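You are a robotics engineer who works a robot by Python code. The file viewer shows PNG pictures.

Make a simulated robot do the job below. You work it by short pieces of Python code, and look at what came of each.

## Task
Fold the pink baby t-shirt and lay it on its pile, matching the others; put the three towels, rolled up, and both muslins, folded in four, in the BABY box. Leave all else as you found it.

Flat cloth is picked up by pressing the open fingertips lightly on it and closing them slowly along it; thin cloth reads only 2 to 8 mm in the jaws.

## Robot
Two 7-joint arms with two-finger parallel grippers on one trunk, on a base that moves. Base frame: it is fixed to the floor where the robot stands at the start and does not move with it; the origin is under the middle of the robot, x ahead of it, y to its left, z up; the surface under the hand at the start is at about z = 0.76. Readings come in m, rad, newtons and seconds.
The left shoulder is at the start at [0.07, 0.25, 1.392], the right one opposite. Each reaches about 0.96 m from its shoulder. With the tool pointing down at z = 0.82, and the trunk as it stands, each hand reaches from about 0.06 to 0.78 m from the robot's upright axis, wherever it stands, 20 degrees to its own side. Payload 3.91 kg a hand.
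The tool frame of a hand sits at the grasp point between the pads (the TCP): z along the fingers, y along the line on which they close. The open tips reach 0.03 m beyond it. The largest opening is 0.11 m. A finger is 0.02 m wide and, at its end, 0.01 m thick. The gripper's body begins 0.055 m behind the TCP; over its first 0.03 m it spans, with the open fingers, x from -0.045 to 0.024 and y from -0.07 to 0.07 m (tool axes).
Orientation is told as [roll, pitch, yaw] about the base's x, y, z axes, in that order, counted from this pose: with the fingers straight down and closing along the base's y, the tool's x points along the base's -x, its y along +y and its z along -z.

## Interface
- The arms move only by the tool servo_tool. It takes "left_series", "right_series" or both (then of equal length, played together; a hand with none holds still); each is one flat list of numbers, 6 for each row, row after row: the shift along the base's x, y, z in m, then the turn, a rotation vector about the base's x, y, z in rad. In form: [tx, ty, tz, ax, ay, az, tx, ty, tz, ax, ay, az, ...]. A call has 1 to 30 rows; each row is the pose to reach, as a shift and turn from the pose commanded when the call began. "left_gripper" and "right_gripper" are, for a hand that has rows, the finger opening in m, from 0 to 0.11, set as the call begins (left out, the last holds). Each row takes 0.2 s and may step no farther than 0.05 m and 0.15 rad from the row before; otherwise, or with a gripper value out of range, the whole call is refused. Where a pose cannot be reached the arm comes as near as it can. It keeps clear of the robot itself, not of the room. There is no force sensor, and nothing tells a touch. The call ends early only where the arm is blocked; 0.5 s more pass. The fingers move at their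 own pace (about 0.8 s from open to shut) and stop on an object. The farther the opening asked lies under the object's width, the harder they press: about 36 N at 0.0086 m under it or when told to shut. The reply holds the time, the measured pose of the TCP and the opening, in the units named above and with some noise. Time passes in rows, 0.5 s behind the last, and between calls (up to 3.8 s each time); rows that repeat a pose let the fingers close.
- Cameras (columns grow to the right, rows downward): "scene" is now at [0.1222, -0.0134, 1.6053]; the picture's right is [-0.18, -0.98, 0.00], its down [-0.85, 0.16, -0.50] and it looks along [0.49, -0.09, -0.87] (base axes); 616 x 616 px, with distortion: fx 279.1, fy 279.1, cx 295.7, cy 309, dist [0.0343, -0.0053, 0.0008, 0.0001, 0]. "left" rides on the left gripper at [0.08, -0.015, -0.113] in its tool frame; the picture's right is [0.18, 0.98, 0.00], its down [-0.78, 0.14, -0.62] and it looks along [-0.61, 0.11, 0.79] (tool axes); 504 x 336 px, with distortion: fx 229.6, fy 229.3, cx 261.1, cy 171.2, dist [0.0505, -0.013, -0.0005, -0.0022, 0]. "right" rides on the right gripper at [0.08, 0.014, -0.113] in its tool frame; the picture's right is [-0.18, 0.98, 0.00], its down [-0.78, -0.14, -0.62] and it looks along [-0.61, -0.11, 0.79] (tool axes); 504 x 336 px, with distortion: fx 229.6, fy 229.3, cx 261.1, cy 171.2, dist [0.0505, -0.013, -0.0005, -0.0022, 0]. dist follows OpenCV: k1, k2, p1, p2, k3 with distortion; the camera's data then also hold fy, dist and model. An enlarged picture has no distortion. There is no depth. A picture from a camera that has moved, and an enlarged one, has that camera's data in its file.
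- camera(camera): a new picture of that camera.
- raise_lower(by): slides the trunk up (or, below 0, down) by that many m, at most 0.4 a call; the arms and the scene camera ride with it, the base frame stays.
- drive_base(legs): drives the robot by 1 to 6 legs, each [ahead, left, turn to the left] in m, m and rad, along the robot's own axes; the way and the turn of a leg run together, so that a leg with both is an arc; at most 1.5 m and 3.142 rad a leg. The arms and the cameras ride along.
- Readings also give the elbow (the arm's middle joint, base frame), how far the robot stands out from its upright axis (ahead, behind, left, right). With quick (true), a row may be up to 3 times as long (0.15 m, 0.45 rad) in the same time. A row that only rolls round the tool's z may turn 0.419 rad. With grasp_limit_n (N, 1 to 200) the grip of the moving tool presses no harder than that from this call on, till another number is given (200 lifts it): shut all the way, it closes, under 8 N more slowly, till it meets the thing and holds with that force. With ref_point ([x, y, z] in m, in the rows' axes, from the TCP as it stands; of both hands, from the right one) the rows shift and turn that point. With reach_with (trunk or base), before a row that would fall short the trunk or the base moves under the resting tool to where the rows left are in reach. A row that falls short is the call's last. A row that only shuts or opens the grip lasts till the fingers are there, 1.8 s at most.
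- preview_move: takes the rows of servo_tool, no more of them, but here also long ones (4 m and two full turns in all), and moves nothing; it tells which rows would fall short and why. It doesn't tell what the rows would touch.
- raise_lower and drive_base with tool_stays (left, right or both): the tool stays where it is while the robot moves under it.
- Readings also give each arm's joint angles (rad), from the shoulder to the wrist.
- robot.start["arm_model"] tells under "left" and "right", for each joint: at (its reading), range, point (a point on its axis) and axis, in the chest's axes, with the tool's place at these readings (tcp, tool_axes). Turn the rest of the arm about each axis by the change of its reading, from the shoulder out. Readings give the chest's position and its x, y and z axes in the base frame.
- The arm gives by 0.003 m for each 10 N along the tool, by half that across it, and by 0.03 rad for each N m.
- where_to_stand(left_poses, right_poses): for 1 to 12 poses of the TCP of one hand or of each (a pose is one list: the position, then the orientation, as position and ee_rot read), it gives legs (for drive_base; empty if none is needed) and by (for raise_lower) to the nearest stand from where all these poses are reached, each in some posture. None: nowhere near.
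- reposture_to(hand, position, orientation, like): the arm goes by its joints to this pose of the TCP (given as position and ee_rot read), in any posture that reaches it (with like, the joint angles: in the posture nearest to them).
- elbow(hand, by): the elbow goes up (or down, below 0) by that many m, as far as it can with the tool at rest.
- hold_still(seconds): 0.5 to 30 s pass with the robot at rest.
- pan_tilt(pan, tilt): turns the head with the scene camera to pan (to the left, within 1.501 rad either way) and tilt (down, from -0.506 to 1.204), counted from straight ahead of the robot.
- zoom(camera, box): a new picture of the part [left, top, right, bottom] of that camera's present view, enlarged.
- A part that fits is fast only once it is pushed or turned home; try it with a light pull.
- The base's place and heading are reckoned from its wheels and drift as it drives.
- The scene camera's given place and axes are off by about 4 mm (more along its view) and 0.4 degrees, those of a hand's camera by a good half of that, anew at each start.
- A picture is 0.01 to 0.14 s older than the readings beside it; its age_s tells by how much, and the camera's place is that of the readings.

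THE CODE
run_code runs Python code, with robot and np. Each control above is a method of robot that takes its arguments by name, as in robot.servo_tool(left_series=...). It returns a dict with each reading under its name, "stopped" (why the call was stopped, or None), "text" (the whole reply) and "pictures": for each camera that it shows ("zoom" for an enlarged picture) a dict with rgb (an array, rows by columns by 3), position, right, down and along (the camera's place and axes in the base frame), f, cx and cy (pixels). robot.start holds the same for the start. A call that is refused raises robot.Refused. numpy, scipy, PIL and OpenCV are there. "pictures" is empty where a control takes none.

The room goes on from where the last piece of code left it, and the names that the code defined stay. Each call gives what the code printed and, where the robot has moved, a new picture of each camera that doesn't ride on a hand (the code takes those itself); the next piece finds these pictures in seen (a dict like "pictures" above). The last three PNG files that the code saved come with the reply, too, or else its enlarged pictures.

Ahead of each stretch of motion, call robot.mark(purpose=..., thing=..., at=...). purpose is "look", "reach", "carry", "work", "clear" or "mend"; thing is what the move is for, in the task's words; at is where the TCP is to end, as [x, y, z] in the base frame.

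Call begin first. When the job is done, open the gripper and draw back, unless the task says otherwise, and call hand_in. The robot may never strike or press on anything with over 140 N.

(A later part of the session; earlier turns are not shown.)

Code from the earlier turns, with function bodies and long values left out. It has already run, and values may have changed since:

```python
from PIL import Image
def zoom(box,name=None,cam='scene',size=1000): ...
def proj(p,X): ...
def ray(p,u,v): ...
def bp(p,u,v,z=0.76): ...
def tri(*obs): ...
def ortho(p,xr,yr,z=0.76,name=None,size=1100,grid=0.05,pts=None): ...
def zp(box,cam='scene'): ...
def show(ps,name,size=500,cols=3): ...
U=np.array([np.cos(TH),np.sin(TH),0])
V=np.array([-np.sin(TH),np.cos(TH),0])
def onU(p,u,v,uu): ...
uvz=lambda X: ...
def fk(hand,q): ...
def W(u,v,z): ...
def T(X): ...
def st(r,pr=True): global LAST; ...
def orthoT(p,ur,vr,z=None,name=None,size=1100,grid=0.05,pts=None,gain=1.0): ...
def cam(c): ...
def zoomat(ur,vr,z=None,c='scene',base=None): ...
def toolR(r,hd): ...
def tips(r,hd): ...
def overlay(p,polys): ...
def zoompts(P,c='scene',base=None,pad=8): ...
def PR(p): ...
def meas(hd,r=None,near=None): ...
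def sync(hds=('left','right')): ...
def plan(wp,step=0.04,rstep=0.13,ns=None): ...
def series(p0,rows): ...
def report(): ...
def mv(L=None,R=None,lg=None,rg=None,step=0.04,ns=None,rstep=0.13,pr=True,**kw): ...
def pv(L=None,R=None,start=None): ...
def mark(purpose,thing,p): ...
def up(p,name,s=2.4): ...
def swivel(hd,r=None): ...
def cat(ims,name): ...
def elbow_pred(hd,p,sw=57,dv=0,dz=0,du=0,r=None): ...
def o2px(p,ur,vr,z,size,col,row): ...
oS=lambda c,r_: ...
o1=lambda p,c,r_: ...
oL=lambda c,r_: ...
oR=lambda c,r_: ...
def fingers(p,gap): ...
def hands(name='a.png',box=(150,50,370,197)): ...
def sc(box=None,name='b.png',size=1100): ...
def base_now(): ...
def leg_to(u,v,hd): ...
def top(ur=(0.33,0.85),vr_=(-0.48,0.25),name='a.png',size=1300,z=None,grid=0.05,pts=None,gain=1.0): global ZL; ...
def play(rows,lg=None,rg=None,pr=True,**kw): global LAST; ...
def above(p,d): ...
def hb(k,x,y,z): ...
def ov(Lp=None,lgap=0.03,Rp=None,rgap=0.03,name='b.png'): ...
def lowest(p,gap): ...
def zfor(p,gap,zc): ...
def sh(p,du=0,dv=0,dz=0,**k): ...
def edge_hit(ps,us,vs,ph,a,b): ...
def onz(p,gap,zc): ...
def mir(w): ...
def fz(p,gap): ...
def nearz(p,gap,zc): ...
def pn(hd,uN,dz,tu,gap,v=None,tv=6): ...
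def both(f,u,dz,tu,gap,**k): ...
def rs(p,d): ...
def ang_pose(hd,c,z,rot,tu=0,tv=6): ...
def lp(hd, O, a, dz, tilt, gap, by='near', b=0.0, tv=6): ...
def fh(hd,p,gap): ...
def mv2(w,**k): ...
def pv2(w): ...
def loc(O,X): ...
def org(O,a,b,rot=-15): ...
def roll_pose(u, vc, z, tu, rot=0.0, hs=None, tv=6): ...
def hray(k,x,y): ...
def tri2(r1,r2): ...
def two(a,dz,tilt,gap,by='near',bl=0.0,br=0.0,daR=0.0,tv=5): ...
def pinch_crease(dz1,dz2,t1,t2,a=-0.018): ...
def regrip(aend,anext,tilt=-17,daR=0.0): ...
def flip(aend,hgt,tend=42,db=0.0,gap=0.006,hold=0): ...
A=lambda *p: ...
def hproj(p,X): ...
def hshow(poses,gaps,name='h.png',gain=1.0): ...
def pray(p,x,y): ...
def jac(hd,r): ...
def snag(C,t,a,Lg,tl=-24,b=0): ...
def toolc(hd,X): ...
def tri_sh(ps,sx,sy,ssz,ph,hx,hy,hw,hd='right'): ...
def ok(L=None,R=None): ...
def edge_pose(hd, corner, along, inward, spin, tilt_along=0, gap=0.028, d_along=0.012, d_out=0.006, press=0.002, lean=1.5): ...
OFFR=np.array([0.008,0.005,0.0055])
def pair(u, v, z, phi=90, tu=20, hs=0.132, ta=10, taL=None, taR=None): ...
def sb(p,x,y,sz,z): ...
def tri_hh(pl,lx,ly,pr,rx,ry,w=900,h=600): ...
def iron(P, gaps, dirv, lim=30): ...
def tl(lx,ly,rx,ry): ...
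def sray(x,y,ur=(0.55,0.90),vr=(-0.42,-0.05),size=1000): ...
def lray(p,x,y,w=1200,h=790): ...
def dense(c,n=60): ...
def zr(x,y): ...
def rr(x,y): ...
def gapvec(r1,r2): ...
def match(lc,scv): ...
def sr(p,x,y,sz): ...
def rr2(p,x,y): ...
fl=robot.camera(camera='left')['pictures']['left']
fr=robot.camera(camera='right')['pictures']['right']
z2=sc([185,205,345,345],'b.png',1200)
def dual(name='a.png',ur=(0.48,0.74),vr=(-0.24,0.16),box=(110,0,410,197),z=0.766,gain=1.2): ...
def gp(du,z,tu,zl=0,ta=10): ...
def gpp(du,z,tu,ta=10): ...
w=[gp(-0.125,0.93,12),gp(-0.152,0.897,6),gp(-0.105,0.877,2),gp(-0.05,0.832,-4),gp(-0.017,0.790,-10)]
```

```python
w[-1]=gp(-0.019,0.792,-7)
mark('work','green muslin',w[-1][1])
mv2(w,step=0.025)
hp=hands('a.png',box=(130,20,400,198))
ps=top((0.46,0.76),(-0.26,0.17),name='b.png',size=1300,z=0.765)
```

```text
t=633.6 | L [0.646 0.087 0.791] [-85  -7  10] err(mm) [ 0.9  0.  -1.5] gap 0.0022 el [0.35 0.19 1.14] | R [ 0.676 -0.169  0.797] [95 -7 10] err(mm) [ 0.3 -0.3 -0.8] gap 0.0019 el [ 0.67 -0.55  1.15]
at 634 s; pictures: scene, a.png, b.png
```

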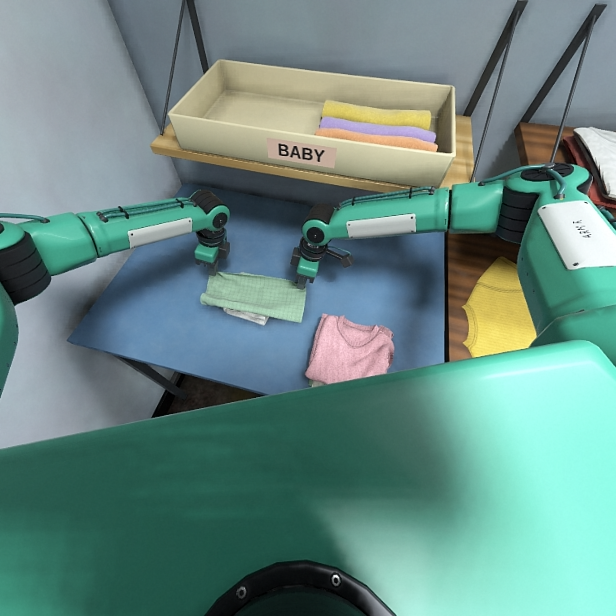

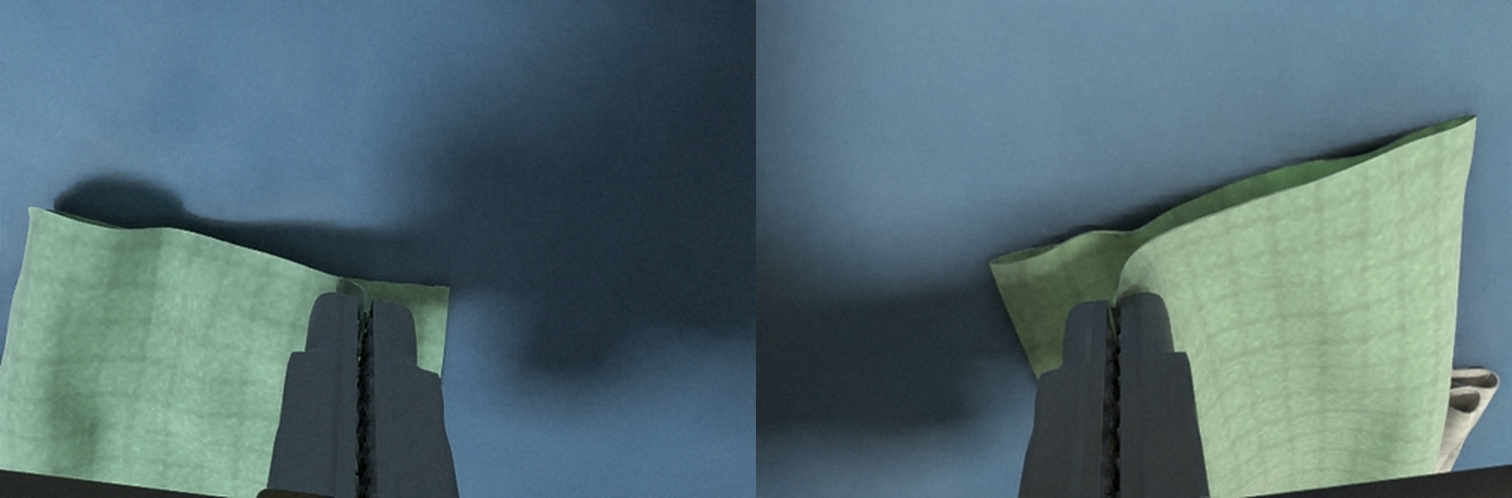

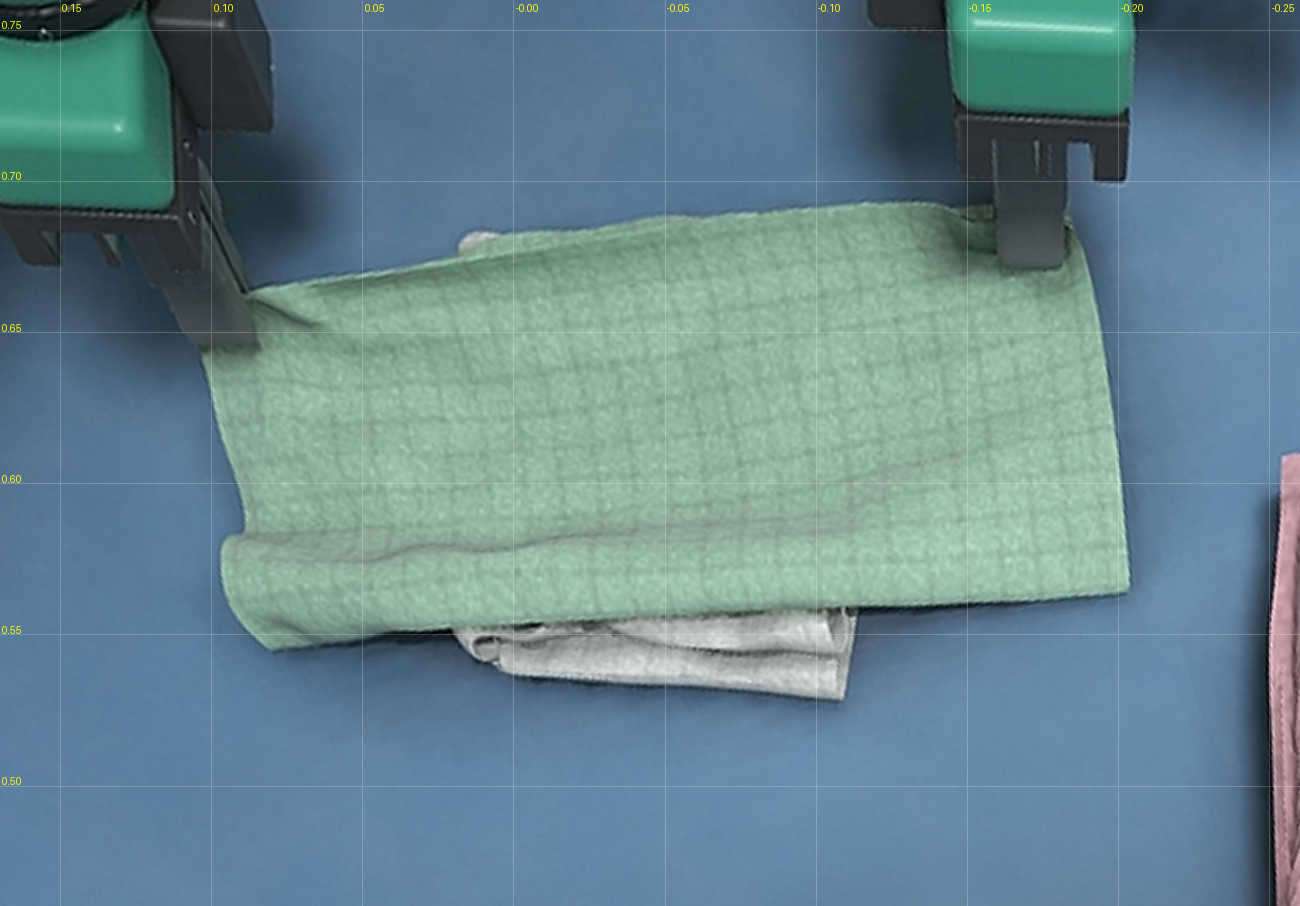

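```python
l=np.array([0.654,0.086,0.768,-85,-12,8]);r=np.array([0.679,-0.173,0.768,95,-9,8]);r[:3]+=OFFR
print(ok(L=[l],R=[r]))
mv2([(l,r)],step=0.012)
mark('clear','green muslin',sh(r,0.014,0,0.03))
mv2([(sh(l,0.002,0,0.001),sh(r,0.002,0,0.001))],lg=0.018,rg=0.018,ns=[2])
mv2([(sh(l,0.014,0.002,0.012,tu=4),sh(r,0.014,-0.002,0.012,tu=4)),(sh(l,0.018,0.004,0.045,tu=14),sh(r,0.010,-0.002,0.045,tu=14))],step=0.02)
hp=hands('a.png',box=(130,20,400,198))
ps=top((0.46,0.76),(-0.26,0.17),name='b.png',size=1300,z=0.765)
```

```text
OK
t=634.9 | L [0.655 0.086 0.767] [-85 -12   8] err(mm) [ 0.9 -0.2 -0.8] gap 0.0022 el [0.37 0.16 1.12] | R [ 0.687 -0.168  0.772] [95 -9  8] err(mm) [ 0.5 -0.  -1.2] gap 0.0019 el [ 0.67 -0.54  1.14] 
t=635.5 | L [0.657 0.086 0.768] [-85 -12   8] err(mm) [ 0.5  0.3 -0.8] gap 0.0181 el [0.37 0.16 1.12] | R [ 0.689 -0.168  0.773] [95 -9  8] err(mm) [ 0.4  0.1 -1.5] gap 0.0178 el [ 0.67 -0.54  1.14] 
t=637.6 | L [0.671 0.091 0.812] [-85  14   8] err(mm) [-0.6  0.9 -1. ] gap 0.0181 el [0.31 0.23 1.15] | R [ 0.697 -0.17   0.818] [95 14  8] err(mm) [-0.5  0.1 -0.9] gap 0.0178 el [ 0.68 -0.54  1.18]
at 638 s; pictures: scene, a.png, b.png
```

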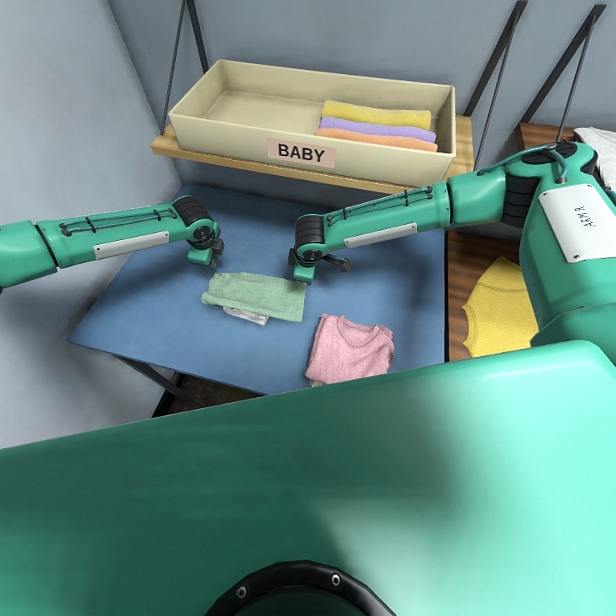

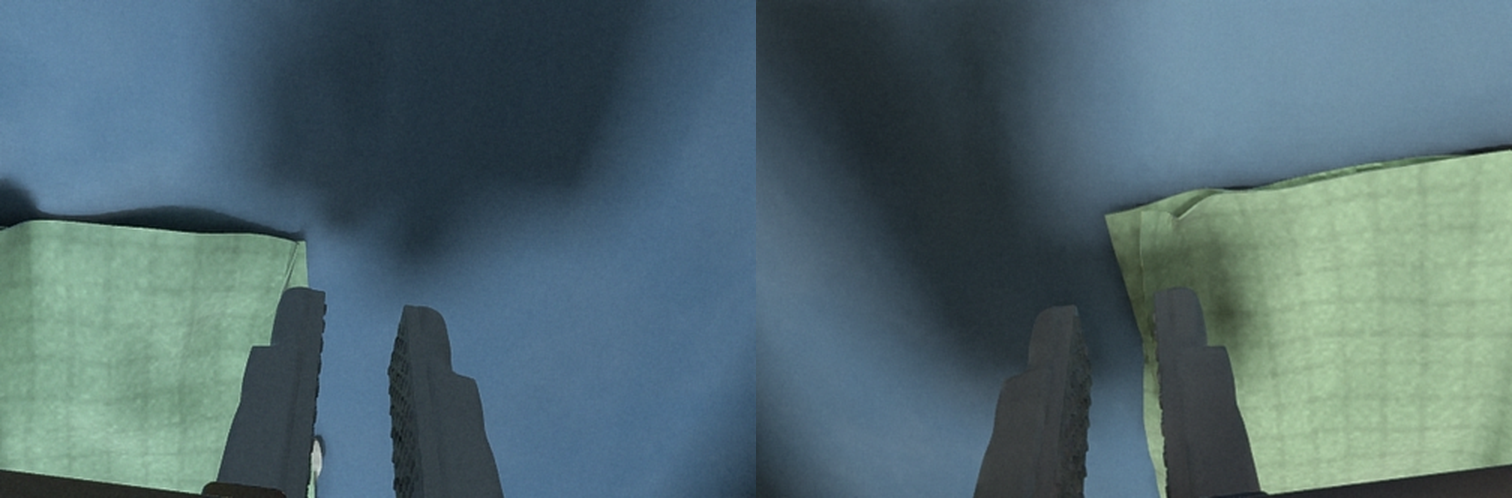

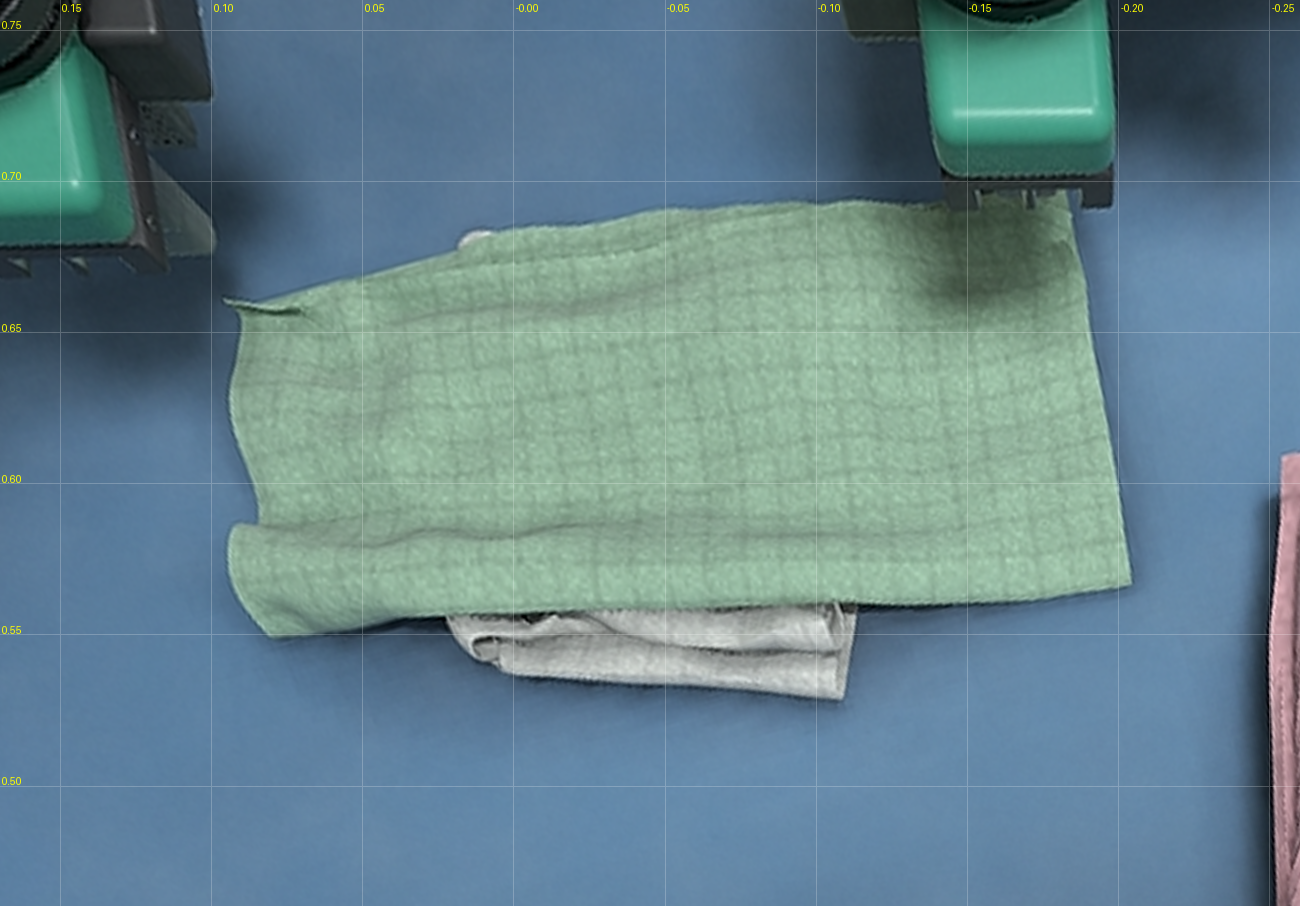

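```python
ql=zp((40,50,270,200),'left');Image.fromarray(np.clip(ql['rgb']*1.3,0,255).astype(np.uint8)).resize((1200,790),Image.LANCZOS).save('a.png')
z2=sc([190,260,250,320],'b.png',1000)
qr=zp((230,30,500,210),'right');Image.fromarray(np.clip(qr['rgb']*1.2,0,255).astype(np.uint8)).resize((1200,790),Image.LANCZOS).save('c.png')
```

```text
at 638 s; pictures: a.png, b.png, c.png
```

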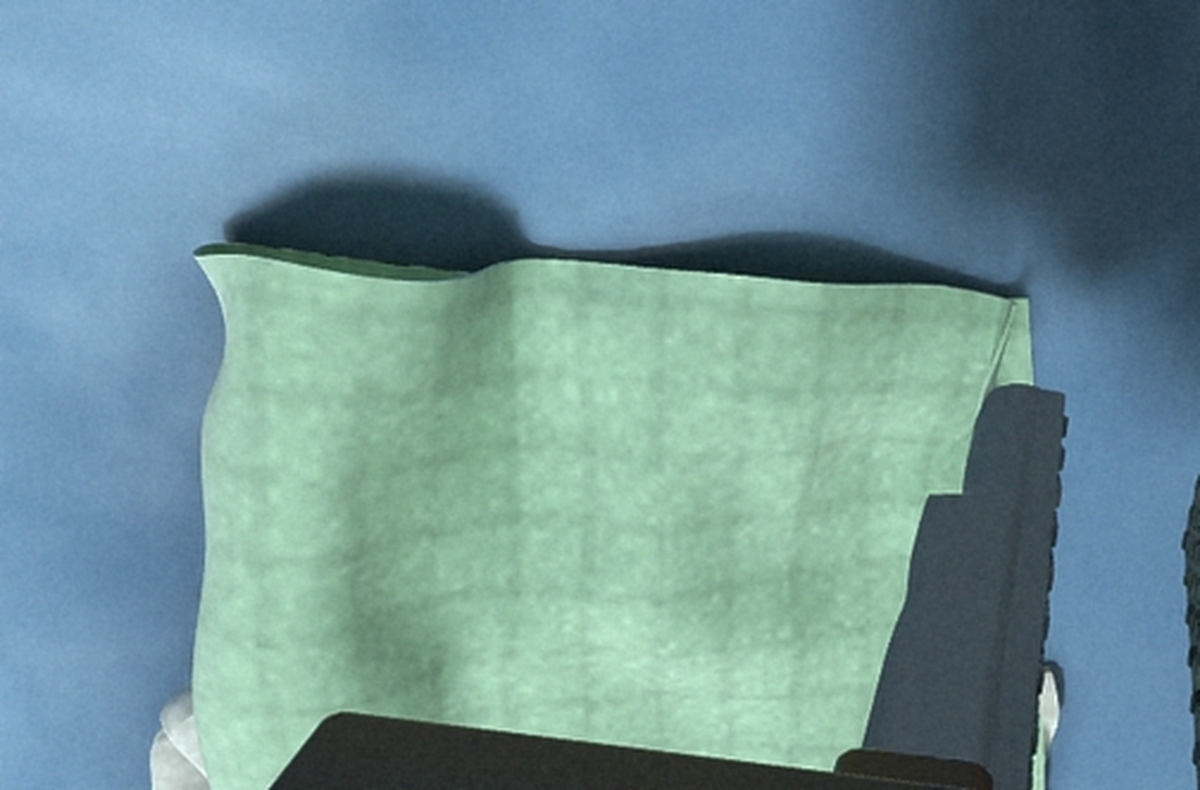

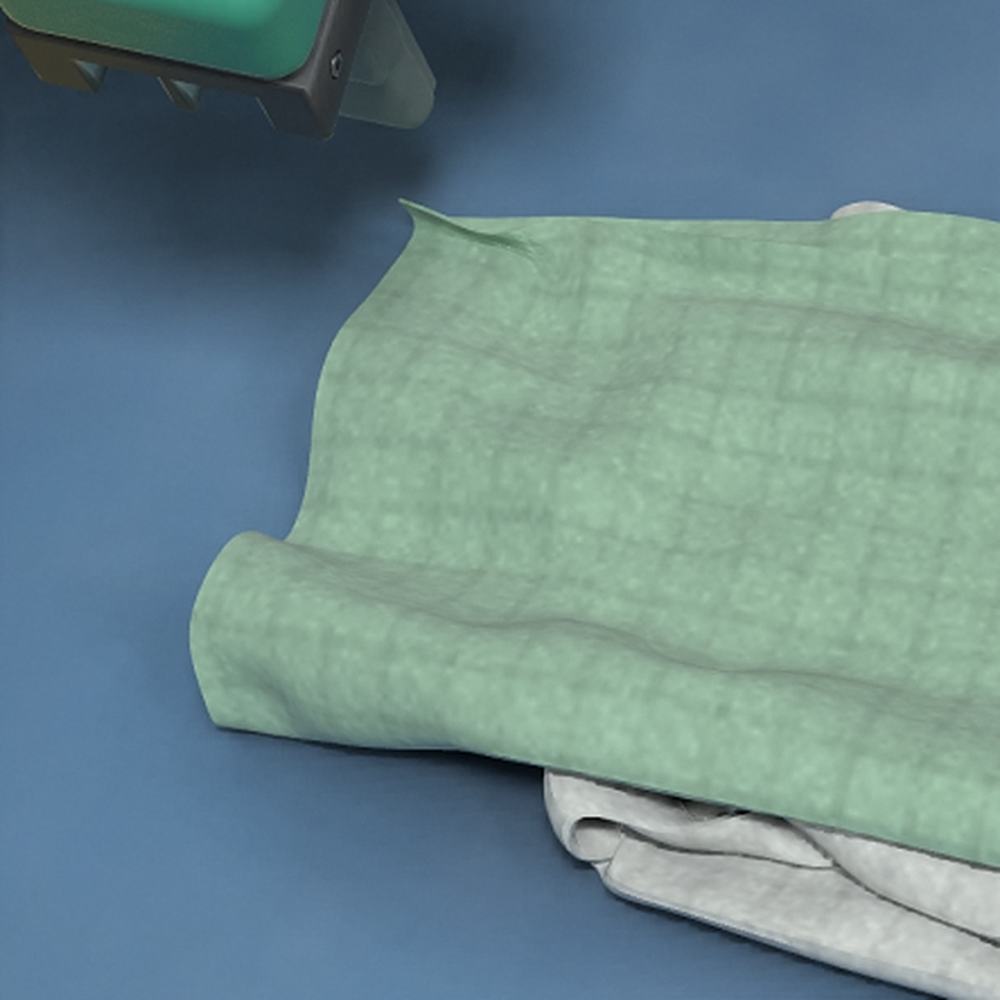

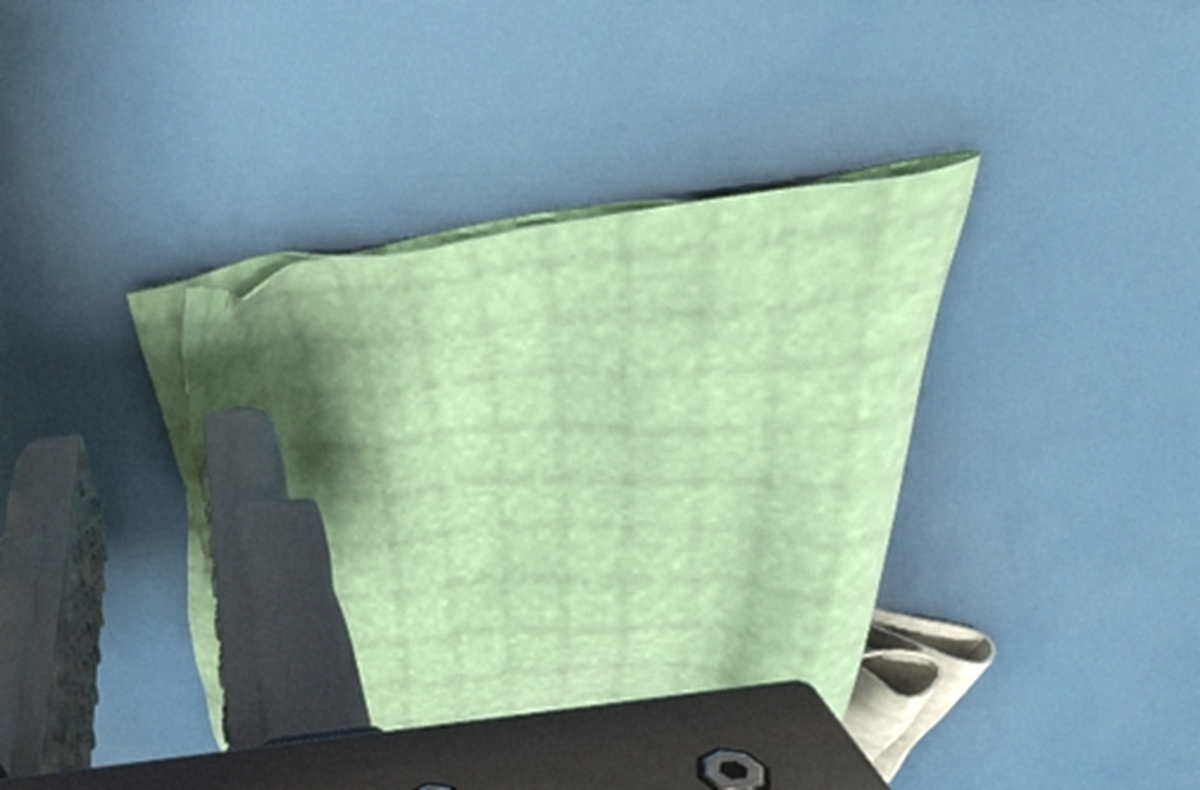

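```python
def lq(x,y,z): 
    o,d=lray(ql,x,y);return np.round(o+d*(z-o[2])/d[2],4)
print('K1',lq(1028,298,0.759),'top edge',lq(930,284,0.764),lq(700,268,0.767),lq(530,259,0.762),'fold',lq(195,253,0.766), tri2(sr(z2,215,724,1000),lray(ql,195,253)))
def poses2(tl,tr,ul=0.646,ur=0.560):
    PLf=edge_pose('left',(ul+0.012,0.0955),(-0.99,-0.10),(0.1,-0.99),-174,tilt_along=tl,gap=0.030,d_along=0.012,d_out=0.004,press=0.002,lean=4.5)
    PRn=edge_pose('right',np.array((ur-0.012,0.081))+OFFR[:2],(0.99,0.10),(0.1,-0.99),6,tilt_along=tr,gap=0.032,d_along=0.012,d_out=0.006,press=0.002,lean=3)
    return PLf,PRn
for tl,tr in((5,20),(8,24),(10,28),(12,32)):
    a,b=poses2(tl,tr)
    print(tl,tr,np.round(a,3),np.round(b,3),ok(L=[sh(a,0,0,0.04),sh(a,0,0,0.04),a],R=[[0.58,-0.05,0.85,40,20,0],sh(b,0,0,0.04),b]))
```

```text
K1 [0.6655 0.097  0.759 ] top edge [0.6487 0.098  0.764 ] [0.6156 0.0956 0.767 ] [0.593  0.0914 0.762 ] fold [0.5543 0.0865 0.766 ] (array([0.5518, 0.0836, 0.7581]), 0.0004)
5 20 [ 6.470e-01  8.300e-02  7.600e-01 -1.740e+02 -4.522e+00 -4.980e+00] [ 0.569  0.077  0.767  6.    20.2   -0.975] OK
8 24 [ 6.470e-01  8.300e-02  7.610e-01 -1.740e+02 -7.507e+00 -5.281e+00] [ 0.569  0.077  0.767  6.    24.18  -0.573] OK
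10 28 [ 6.470e-01  8.300e-02  7.610e-01 -1.740e+02 -9.497e+00 -5.482e+00] [ 0.569  0.077  0.768  6.    28.16  -0.171] OK
12 32 [ 6.4700e-01  8.3000e-02  7.6100e-01 -1.7400e+02 -1.1487e+01 -5.6830e+00] [ 0.569  0.077  0.768  6.    32.139  0.231] OK
at 638 s; pictures: scene
```

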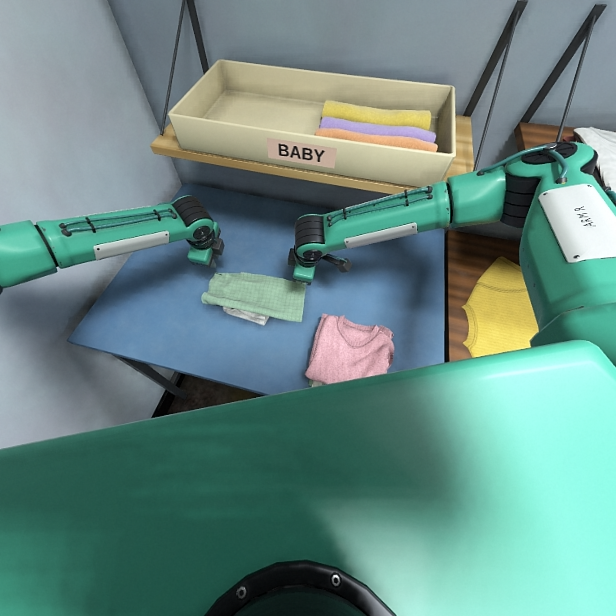

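```python
PLf,PRn=poses2(6,24,ul=0.645,ur=0.563)
PLf[1]+=0.001;PRn[1]+=0.002
Lw=[[0.662,0.088,0.815,-130,4,2],sh(PLf,0,0,0.035)]
Rw=[[0.61,-0.06,0.835,45,22,4],sh(PRn,0,0,0.045)]
print(ok(L=Lw,R=Rw),elbow_pred('left',PLf,88),elbow_pred('right',PRn,88))
mark('reach','green muslin',PRn)
mv(L=Lw,R=Rw,lg=0.030,rg=0.032)
hp=hands('c.png');hshow([PLf,PRn],[0.030,0.032],name='a.png',gain=1.3)
```

```text
OK (array([0.327, 0.195, 1.092]), np.float64(0.68), np.float64(1.33)) (array([ 0.553, -0.262,  1.087]), np.float64(0.686), np.float64(1.36))
t=641.5 | L [0.646 0.086 0.795] [-174   -6   -5] err(mm) [-0.2  1.6 -0.5] gap 0.0300 el [0.33 0.21 1.14] | R [0.571 0.08  0.812] [ 6 24 -1] err(mm) [-1.1  0.9 -0.7] gap 0.0318 el [ 0.56 -0.27  1.08]
at 642 s; pictures: scene, c.png, a.png
```

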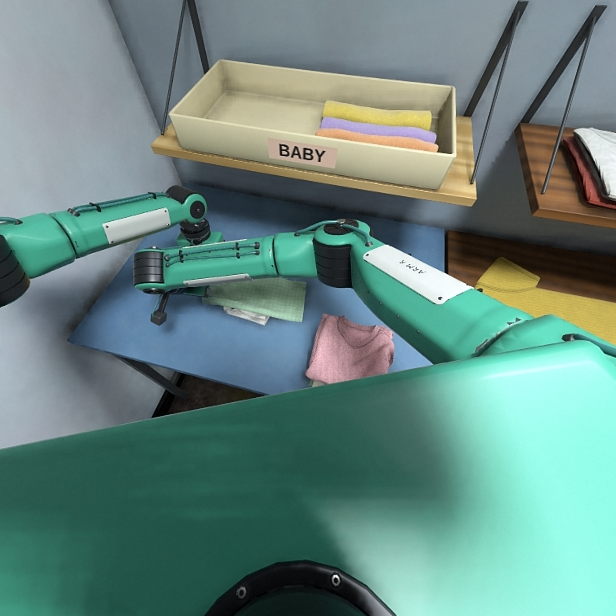

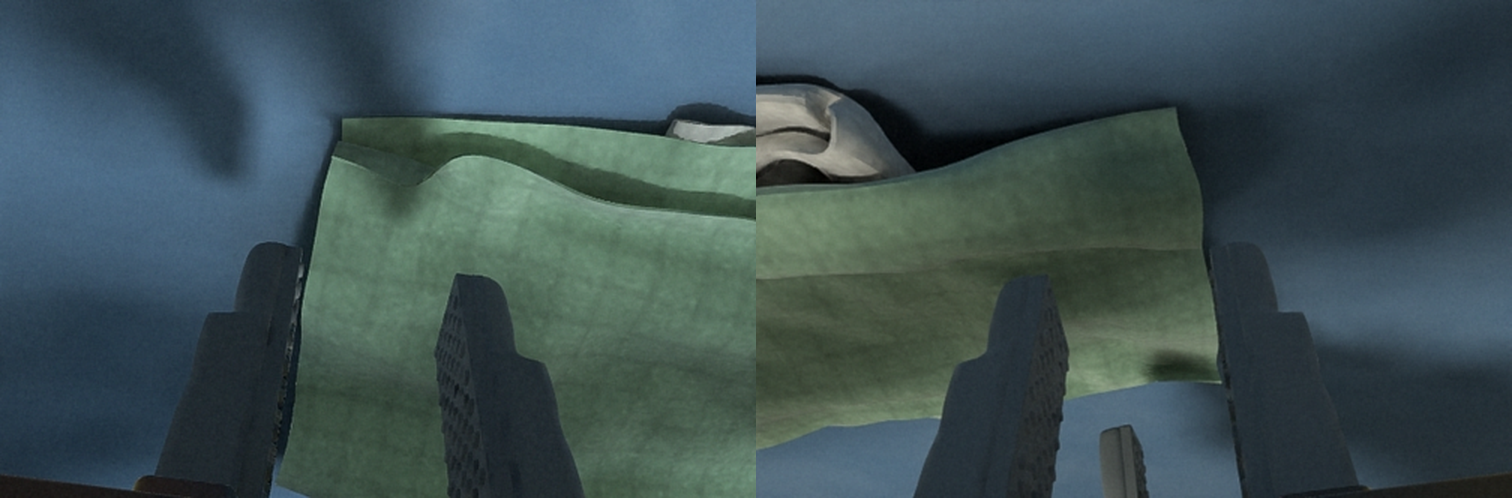

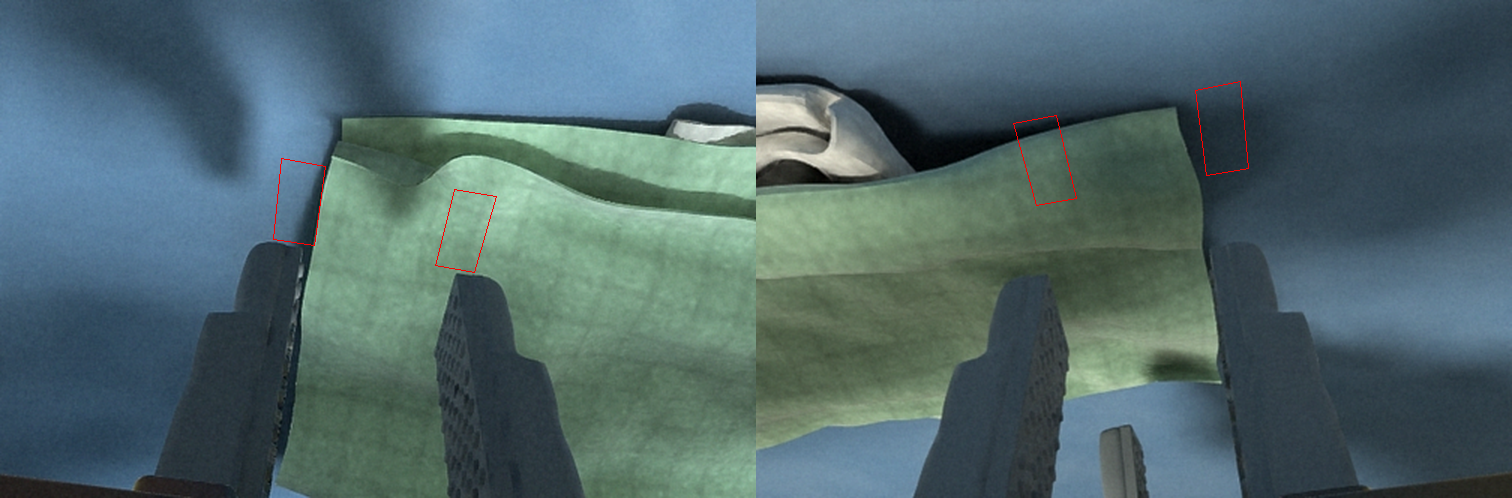

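```python
PLf=sh(PLf,0.001,0.003,0);PRn=sh(PRn,0.003,0.0,0)
print(ok(L=[PLf],R=[PRn]))
mv(L=[sh(PLf,0,0,0.010),PLf],R=[sh(PRn,0,0,0.012),PRn],step=[0.018,0.006])
hp=hands('a.png',box=(190,65,330,157))
```

```text
OK
t=642.6 | L [0.647 0.088 0.761] [-174   -6   -5] err(mm) [-0.   1.1  0.7] gap 0.0303 el [0.34 0.2  1.13] | R [0.574 0.08  0.77 ] [ 6 24 -1] err(mm) [-0.9  0.8  2.3] gap 0.0314 el [ 0.55 -0.27  1.06]
at 643 s; pictures: scene, a.png
```

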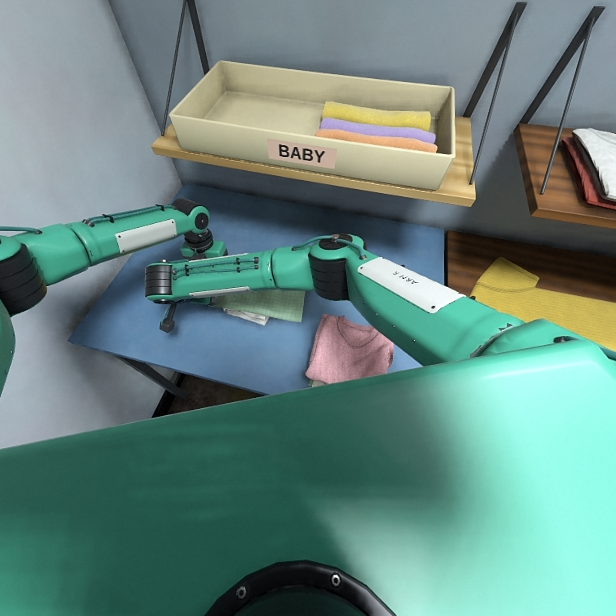

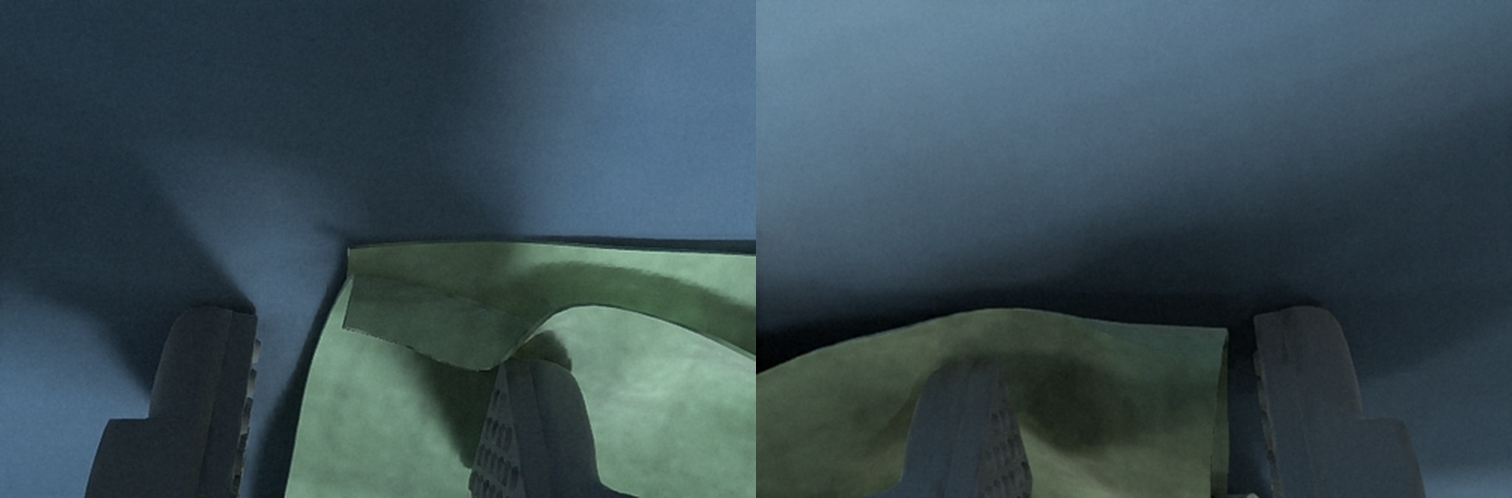

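```python
PLf=sh(PLf,0,-0.001,-0.0013);PLf[5]+=1.2
mv(L=[PLf],R=[PRn],ns=[1])
mv(L=[PLf],R=[PRn],lg=0.0,rg=0.0,ns=[5],grasp_limit_n=25)
hp=hands('a.png',box=(190,65,330,157))
```

```text
t=643.2 | L [0.647 0.088 0.761] [-174   -5   -4] err(mm) [-0.1  2.   1.4] gap 0.0303 el [0.34 0.2  1.13] | R [0.574 0.08  0.77 ] [ 6 24 -1] err(mm) [-0.9  0.8  2.3] gap 0.0314 el [ 0.55 -0.27  1.06] 
t=645.4 | L [0.648 0.087 0.761] [-174   -5   -4] err(mm) [1.  0.8 1.6] gap 0.0022 el [0.34 0.2  1.13] | R [0.573 0.081 0.769] [ 6 24 -1] err(mm) [-1.6  1.4  2.1] gap 0.0030 el [ 0.55 -0.27  1.06]
at 645 s; pictures: scene, a.png
```

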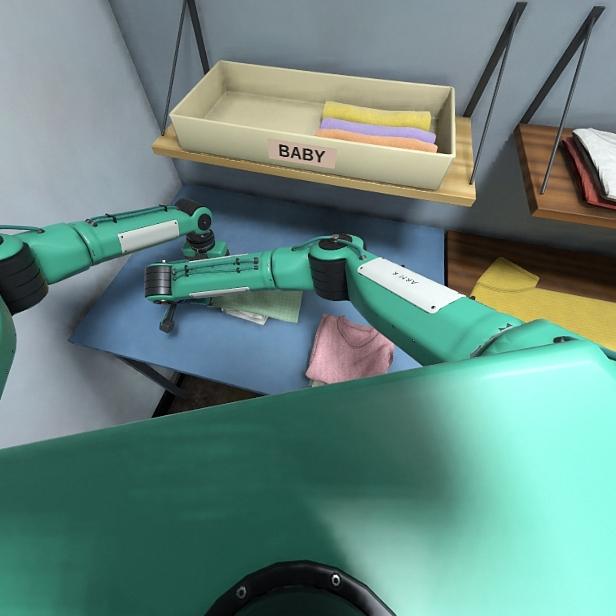

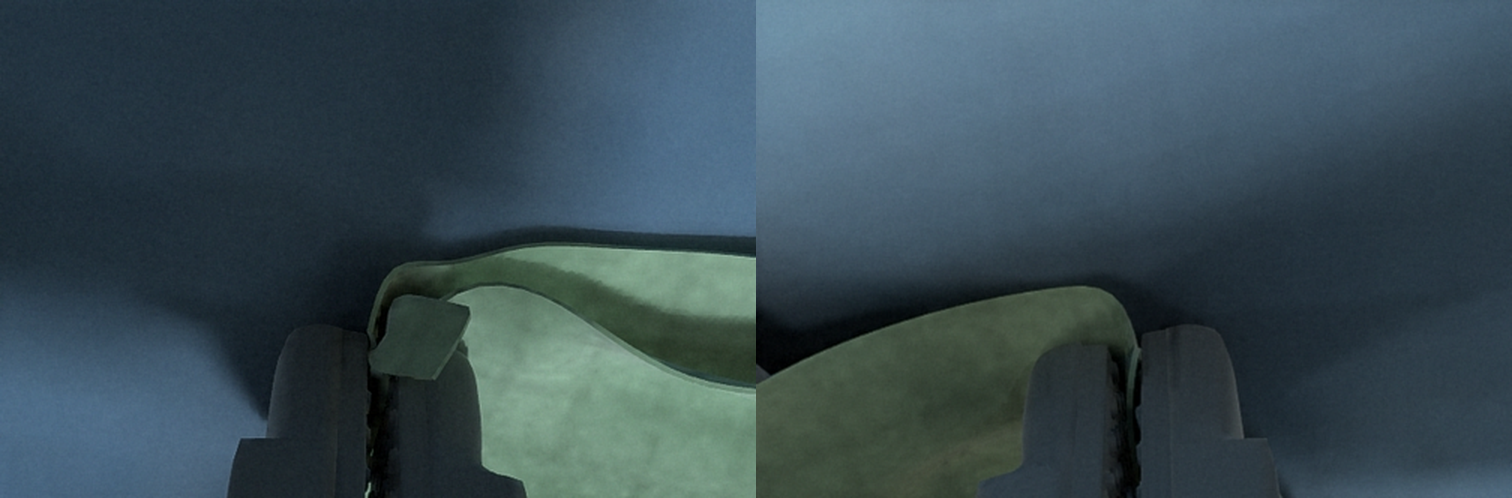

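```python
def arc2(f,v,zl,zr,tv=0):
    l=np.array([0.648+0.020*f,v,zl,-174,-5,tv]);r=np.array([0.574+0.020*f,v-0.007-0.003*f,zr,6,24,tv])
    return l,r
w=[arc2(0.03,0.080,0.795,0.803,-3),arc2(0.1,0.062,0.825,0.835,-3)]
print(ok(L=[a for a,b in w],R=[b for a,b in w]))
mark('work','green muslin',arc2(1,-0.155,0.772,0.779)[1])
mv2(w,step=0.02)
hp=hands('a.png',box=(130,30,400,208))
```

```text
OK
t=647.4 | L [0.65  0.062 0.824] [-174   -5   -3] err(mm) [ 0.3 -0.2 -0.7] gap 0.0022 el [0.34 0.21 1.16] | R [0.577 0.054 0.834] [ 6 24 -3] err(mm) [ 0.6 -0.3 -0.9] gap 0.0022 el [ 0.58 -0.29  1.09]
at 648 s; pictures: scene, a.png
```

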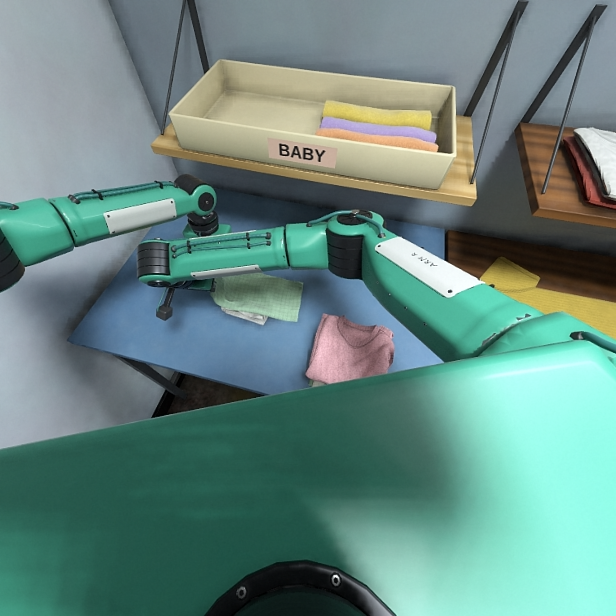

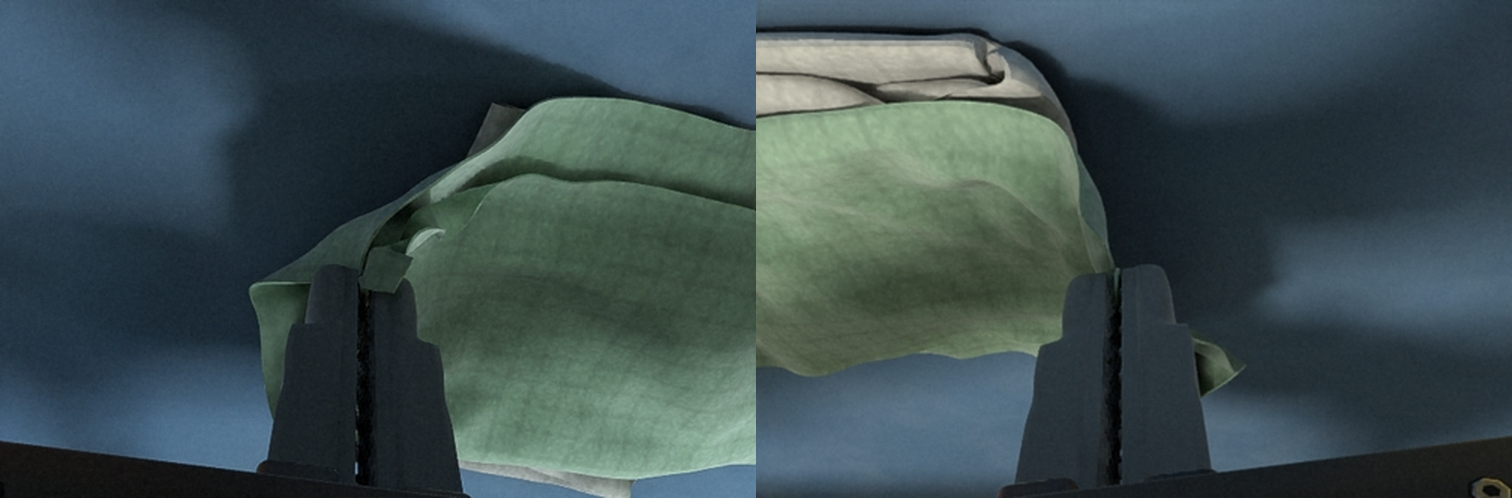

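```python
w=[arc2(0.25,0.025,0.858,0.872,-2),arc2(0.48,-0.03,0.872,0.890,0),arc2(0.7,-0.085,0.862,0.876,2),arc2(0.88,-0.125,0.834,0.843,3),arc2(0.97,-0.145,0.802,0.809,4)]
print(ok(L=[a for a,b in w],R=[b for a,b in w]),elbow_pred('right',w[-1][1],88))
mv2(w,step=0.028)
hp=hands('a.png',box=(130,30,400,208))
ps=top((0.48,0.76),(-0.26,0.08),name='b.png',size=1100,z=0.768)
```

```text
OK (array([ 0.659, -0.494,  1.099]), np.float64(0.47), np.float64(1.46))
t=653.1 | L [ 0.668 -0.145  0.801] [-174   -5    4] err(mm) [ 0.8  0.3 -0.7] gap 0.0022 el [0.42 0.07 1.15] | R [ 0.593 -0.155  0.808] [ 6 24  4] err(mm) [ 0.  -0.2 -1. ] gap 0.0022 el [ 0.65 -0.5   1.07]
at 654 s; pictures: scene, a.png, b.png
```

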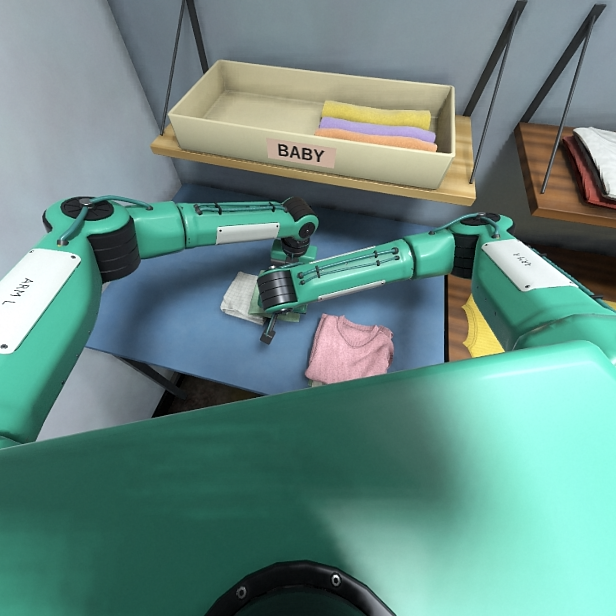

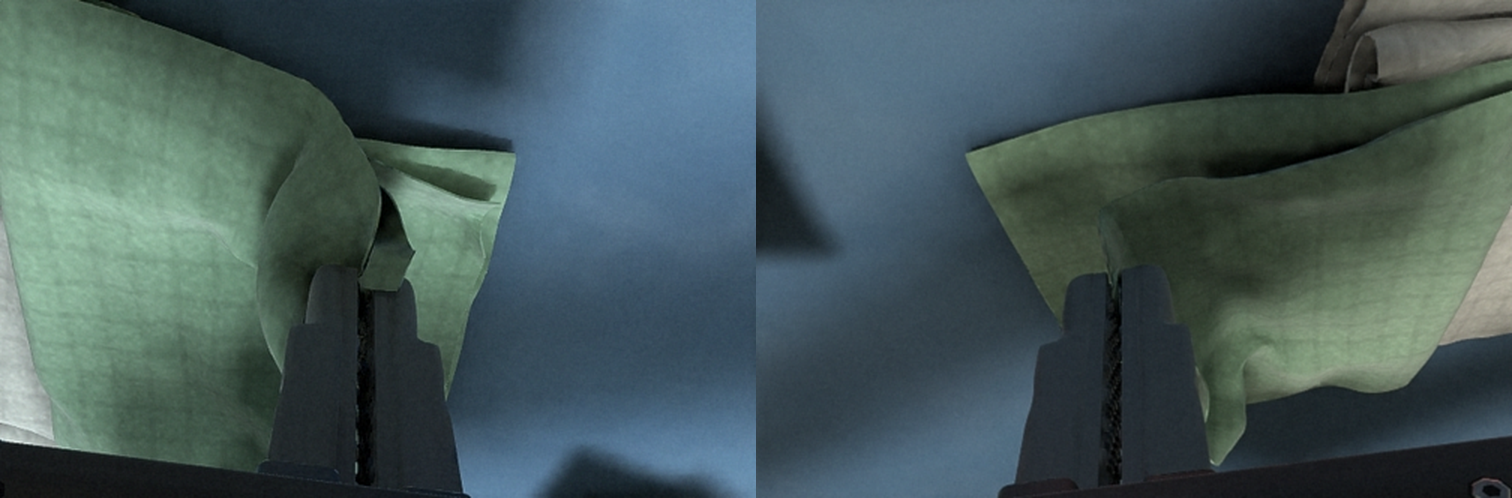

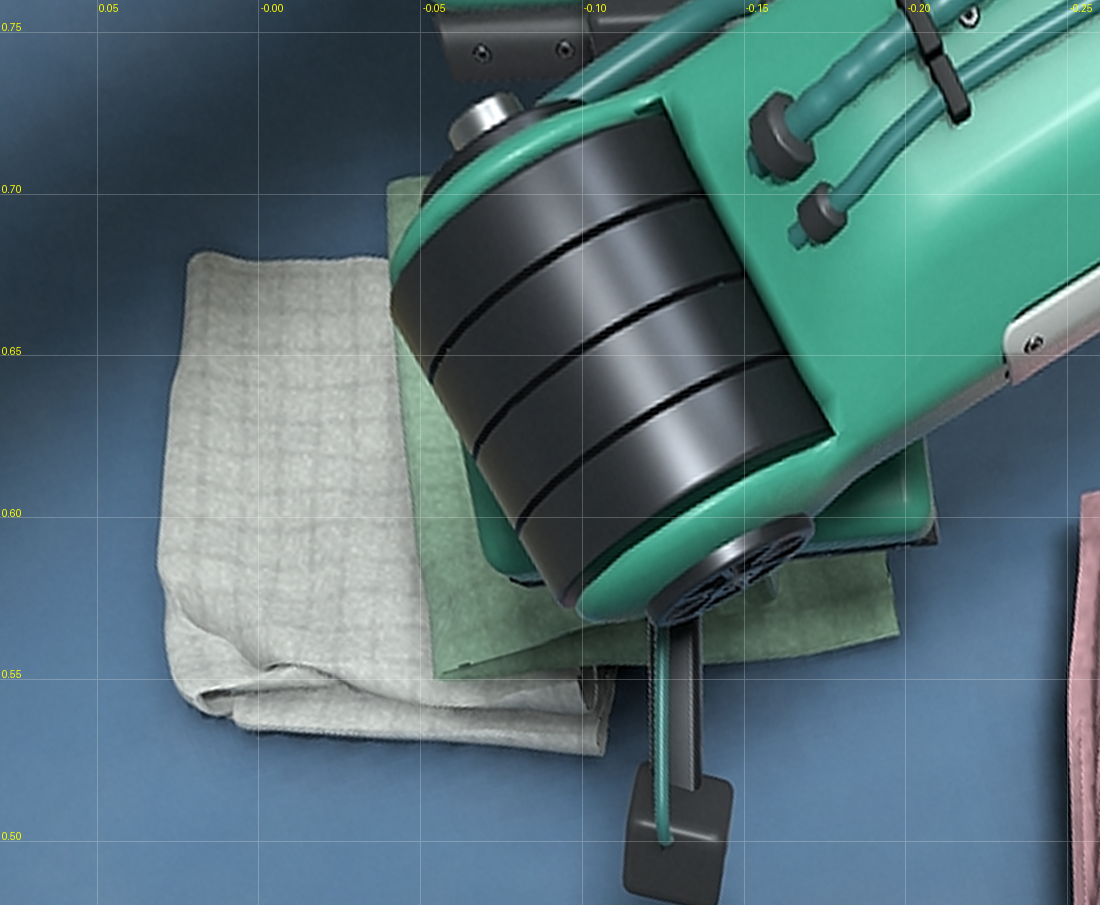

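```python
print('K0',hb(0,516,153,0.760),'nearcorner',hb(1,966,154,0.766)-OFFR)
l=np.array([0.664,-0.160,0.770,-174,-5,8]);r=np.array([0.587,-0.170,0.779,6,24,2])
s1=(sh(l,0,-0.022,0.001,tv=4),sh(r,0,-0.020,0.003,tv=-2))
s2=(np.array([0.69,-0.185,0.81,-170,4,-4]),np.array([0.585,-0.195,0.83,12,24,0]))
print(ok(L=[l,s1[0],s2[0]],R=[r,s1[1],s2[1]]))
mv2([(l,r)],step=0.012)
hp=hands('a.png',box=(130,30,400,208))
```

```text
K0 [ 0.7008901  -0.17212866  0.76      ] nearcorner [ 0.57158483 -0.19718449  0.7605    ]
OK
t=659.5 | L [ 0.665 -0.159  0.769] [-174   -5    8] err(mm) [ 0.8  0.8 -0.8] gap 0.0022 el [0.43 0.04 1.13] | R [ 0.587 -0.17   0.778] [ 6 24  2] err(mm) [ 0.4  0.1 -0.8] gap 0.0022 el [ 0.64 -0.51  1.06]
at 660 s; pictures: scene, a.png
```

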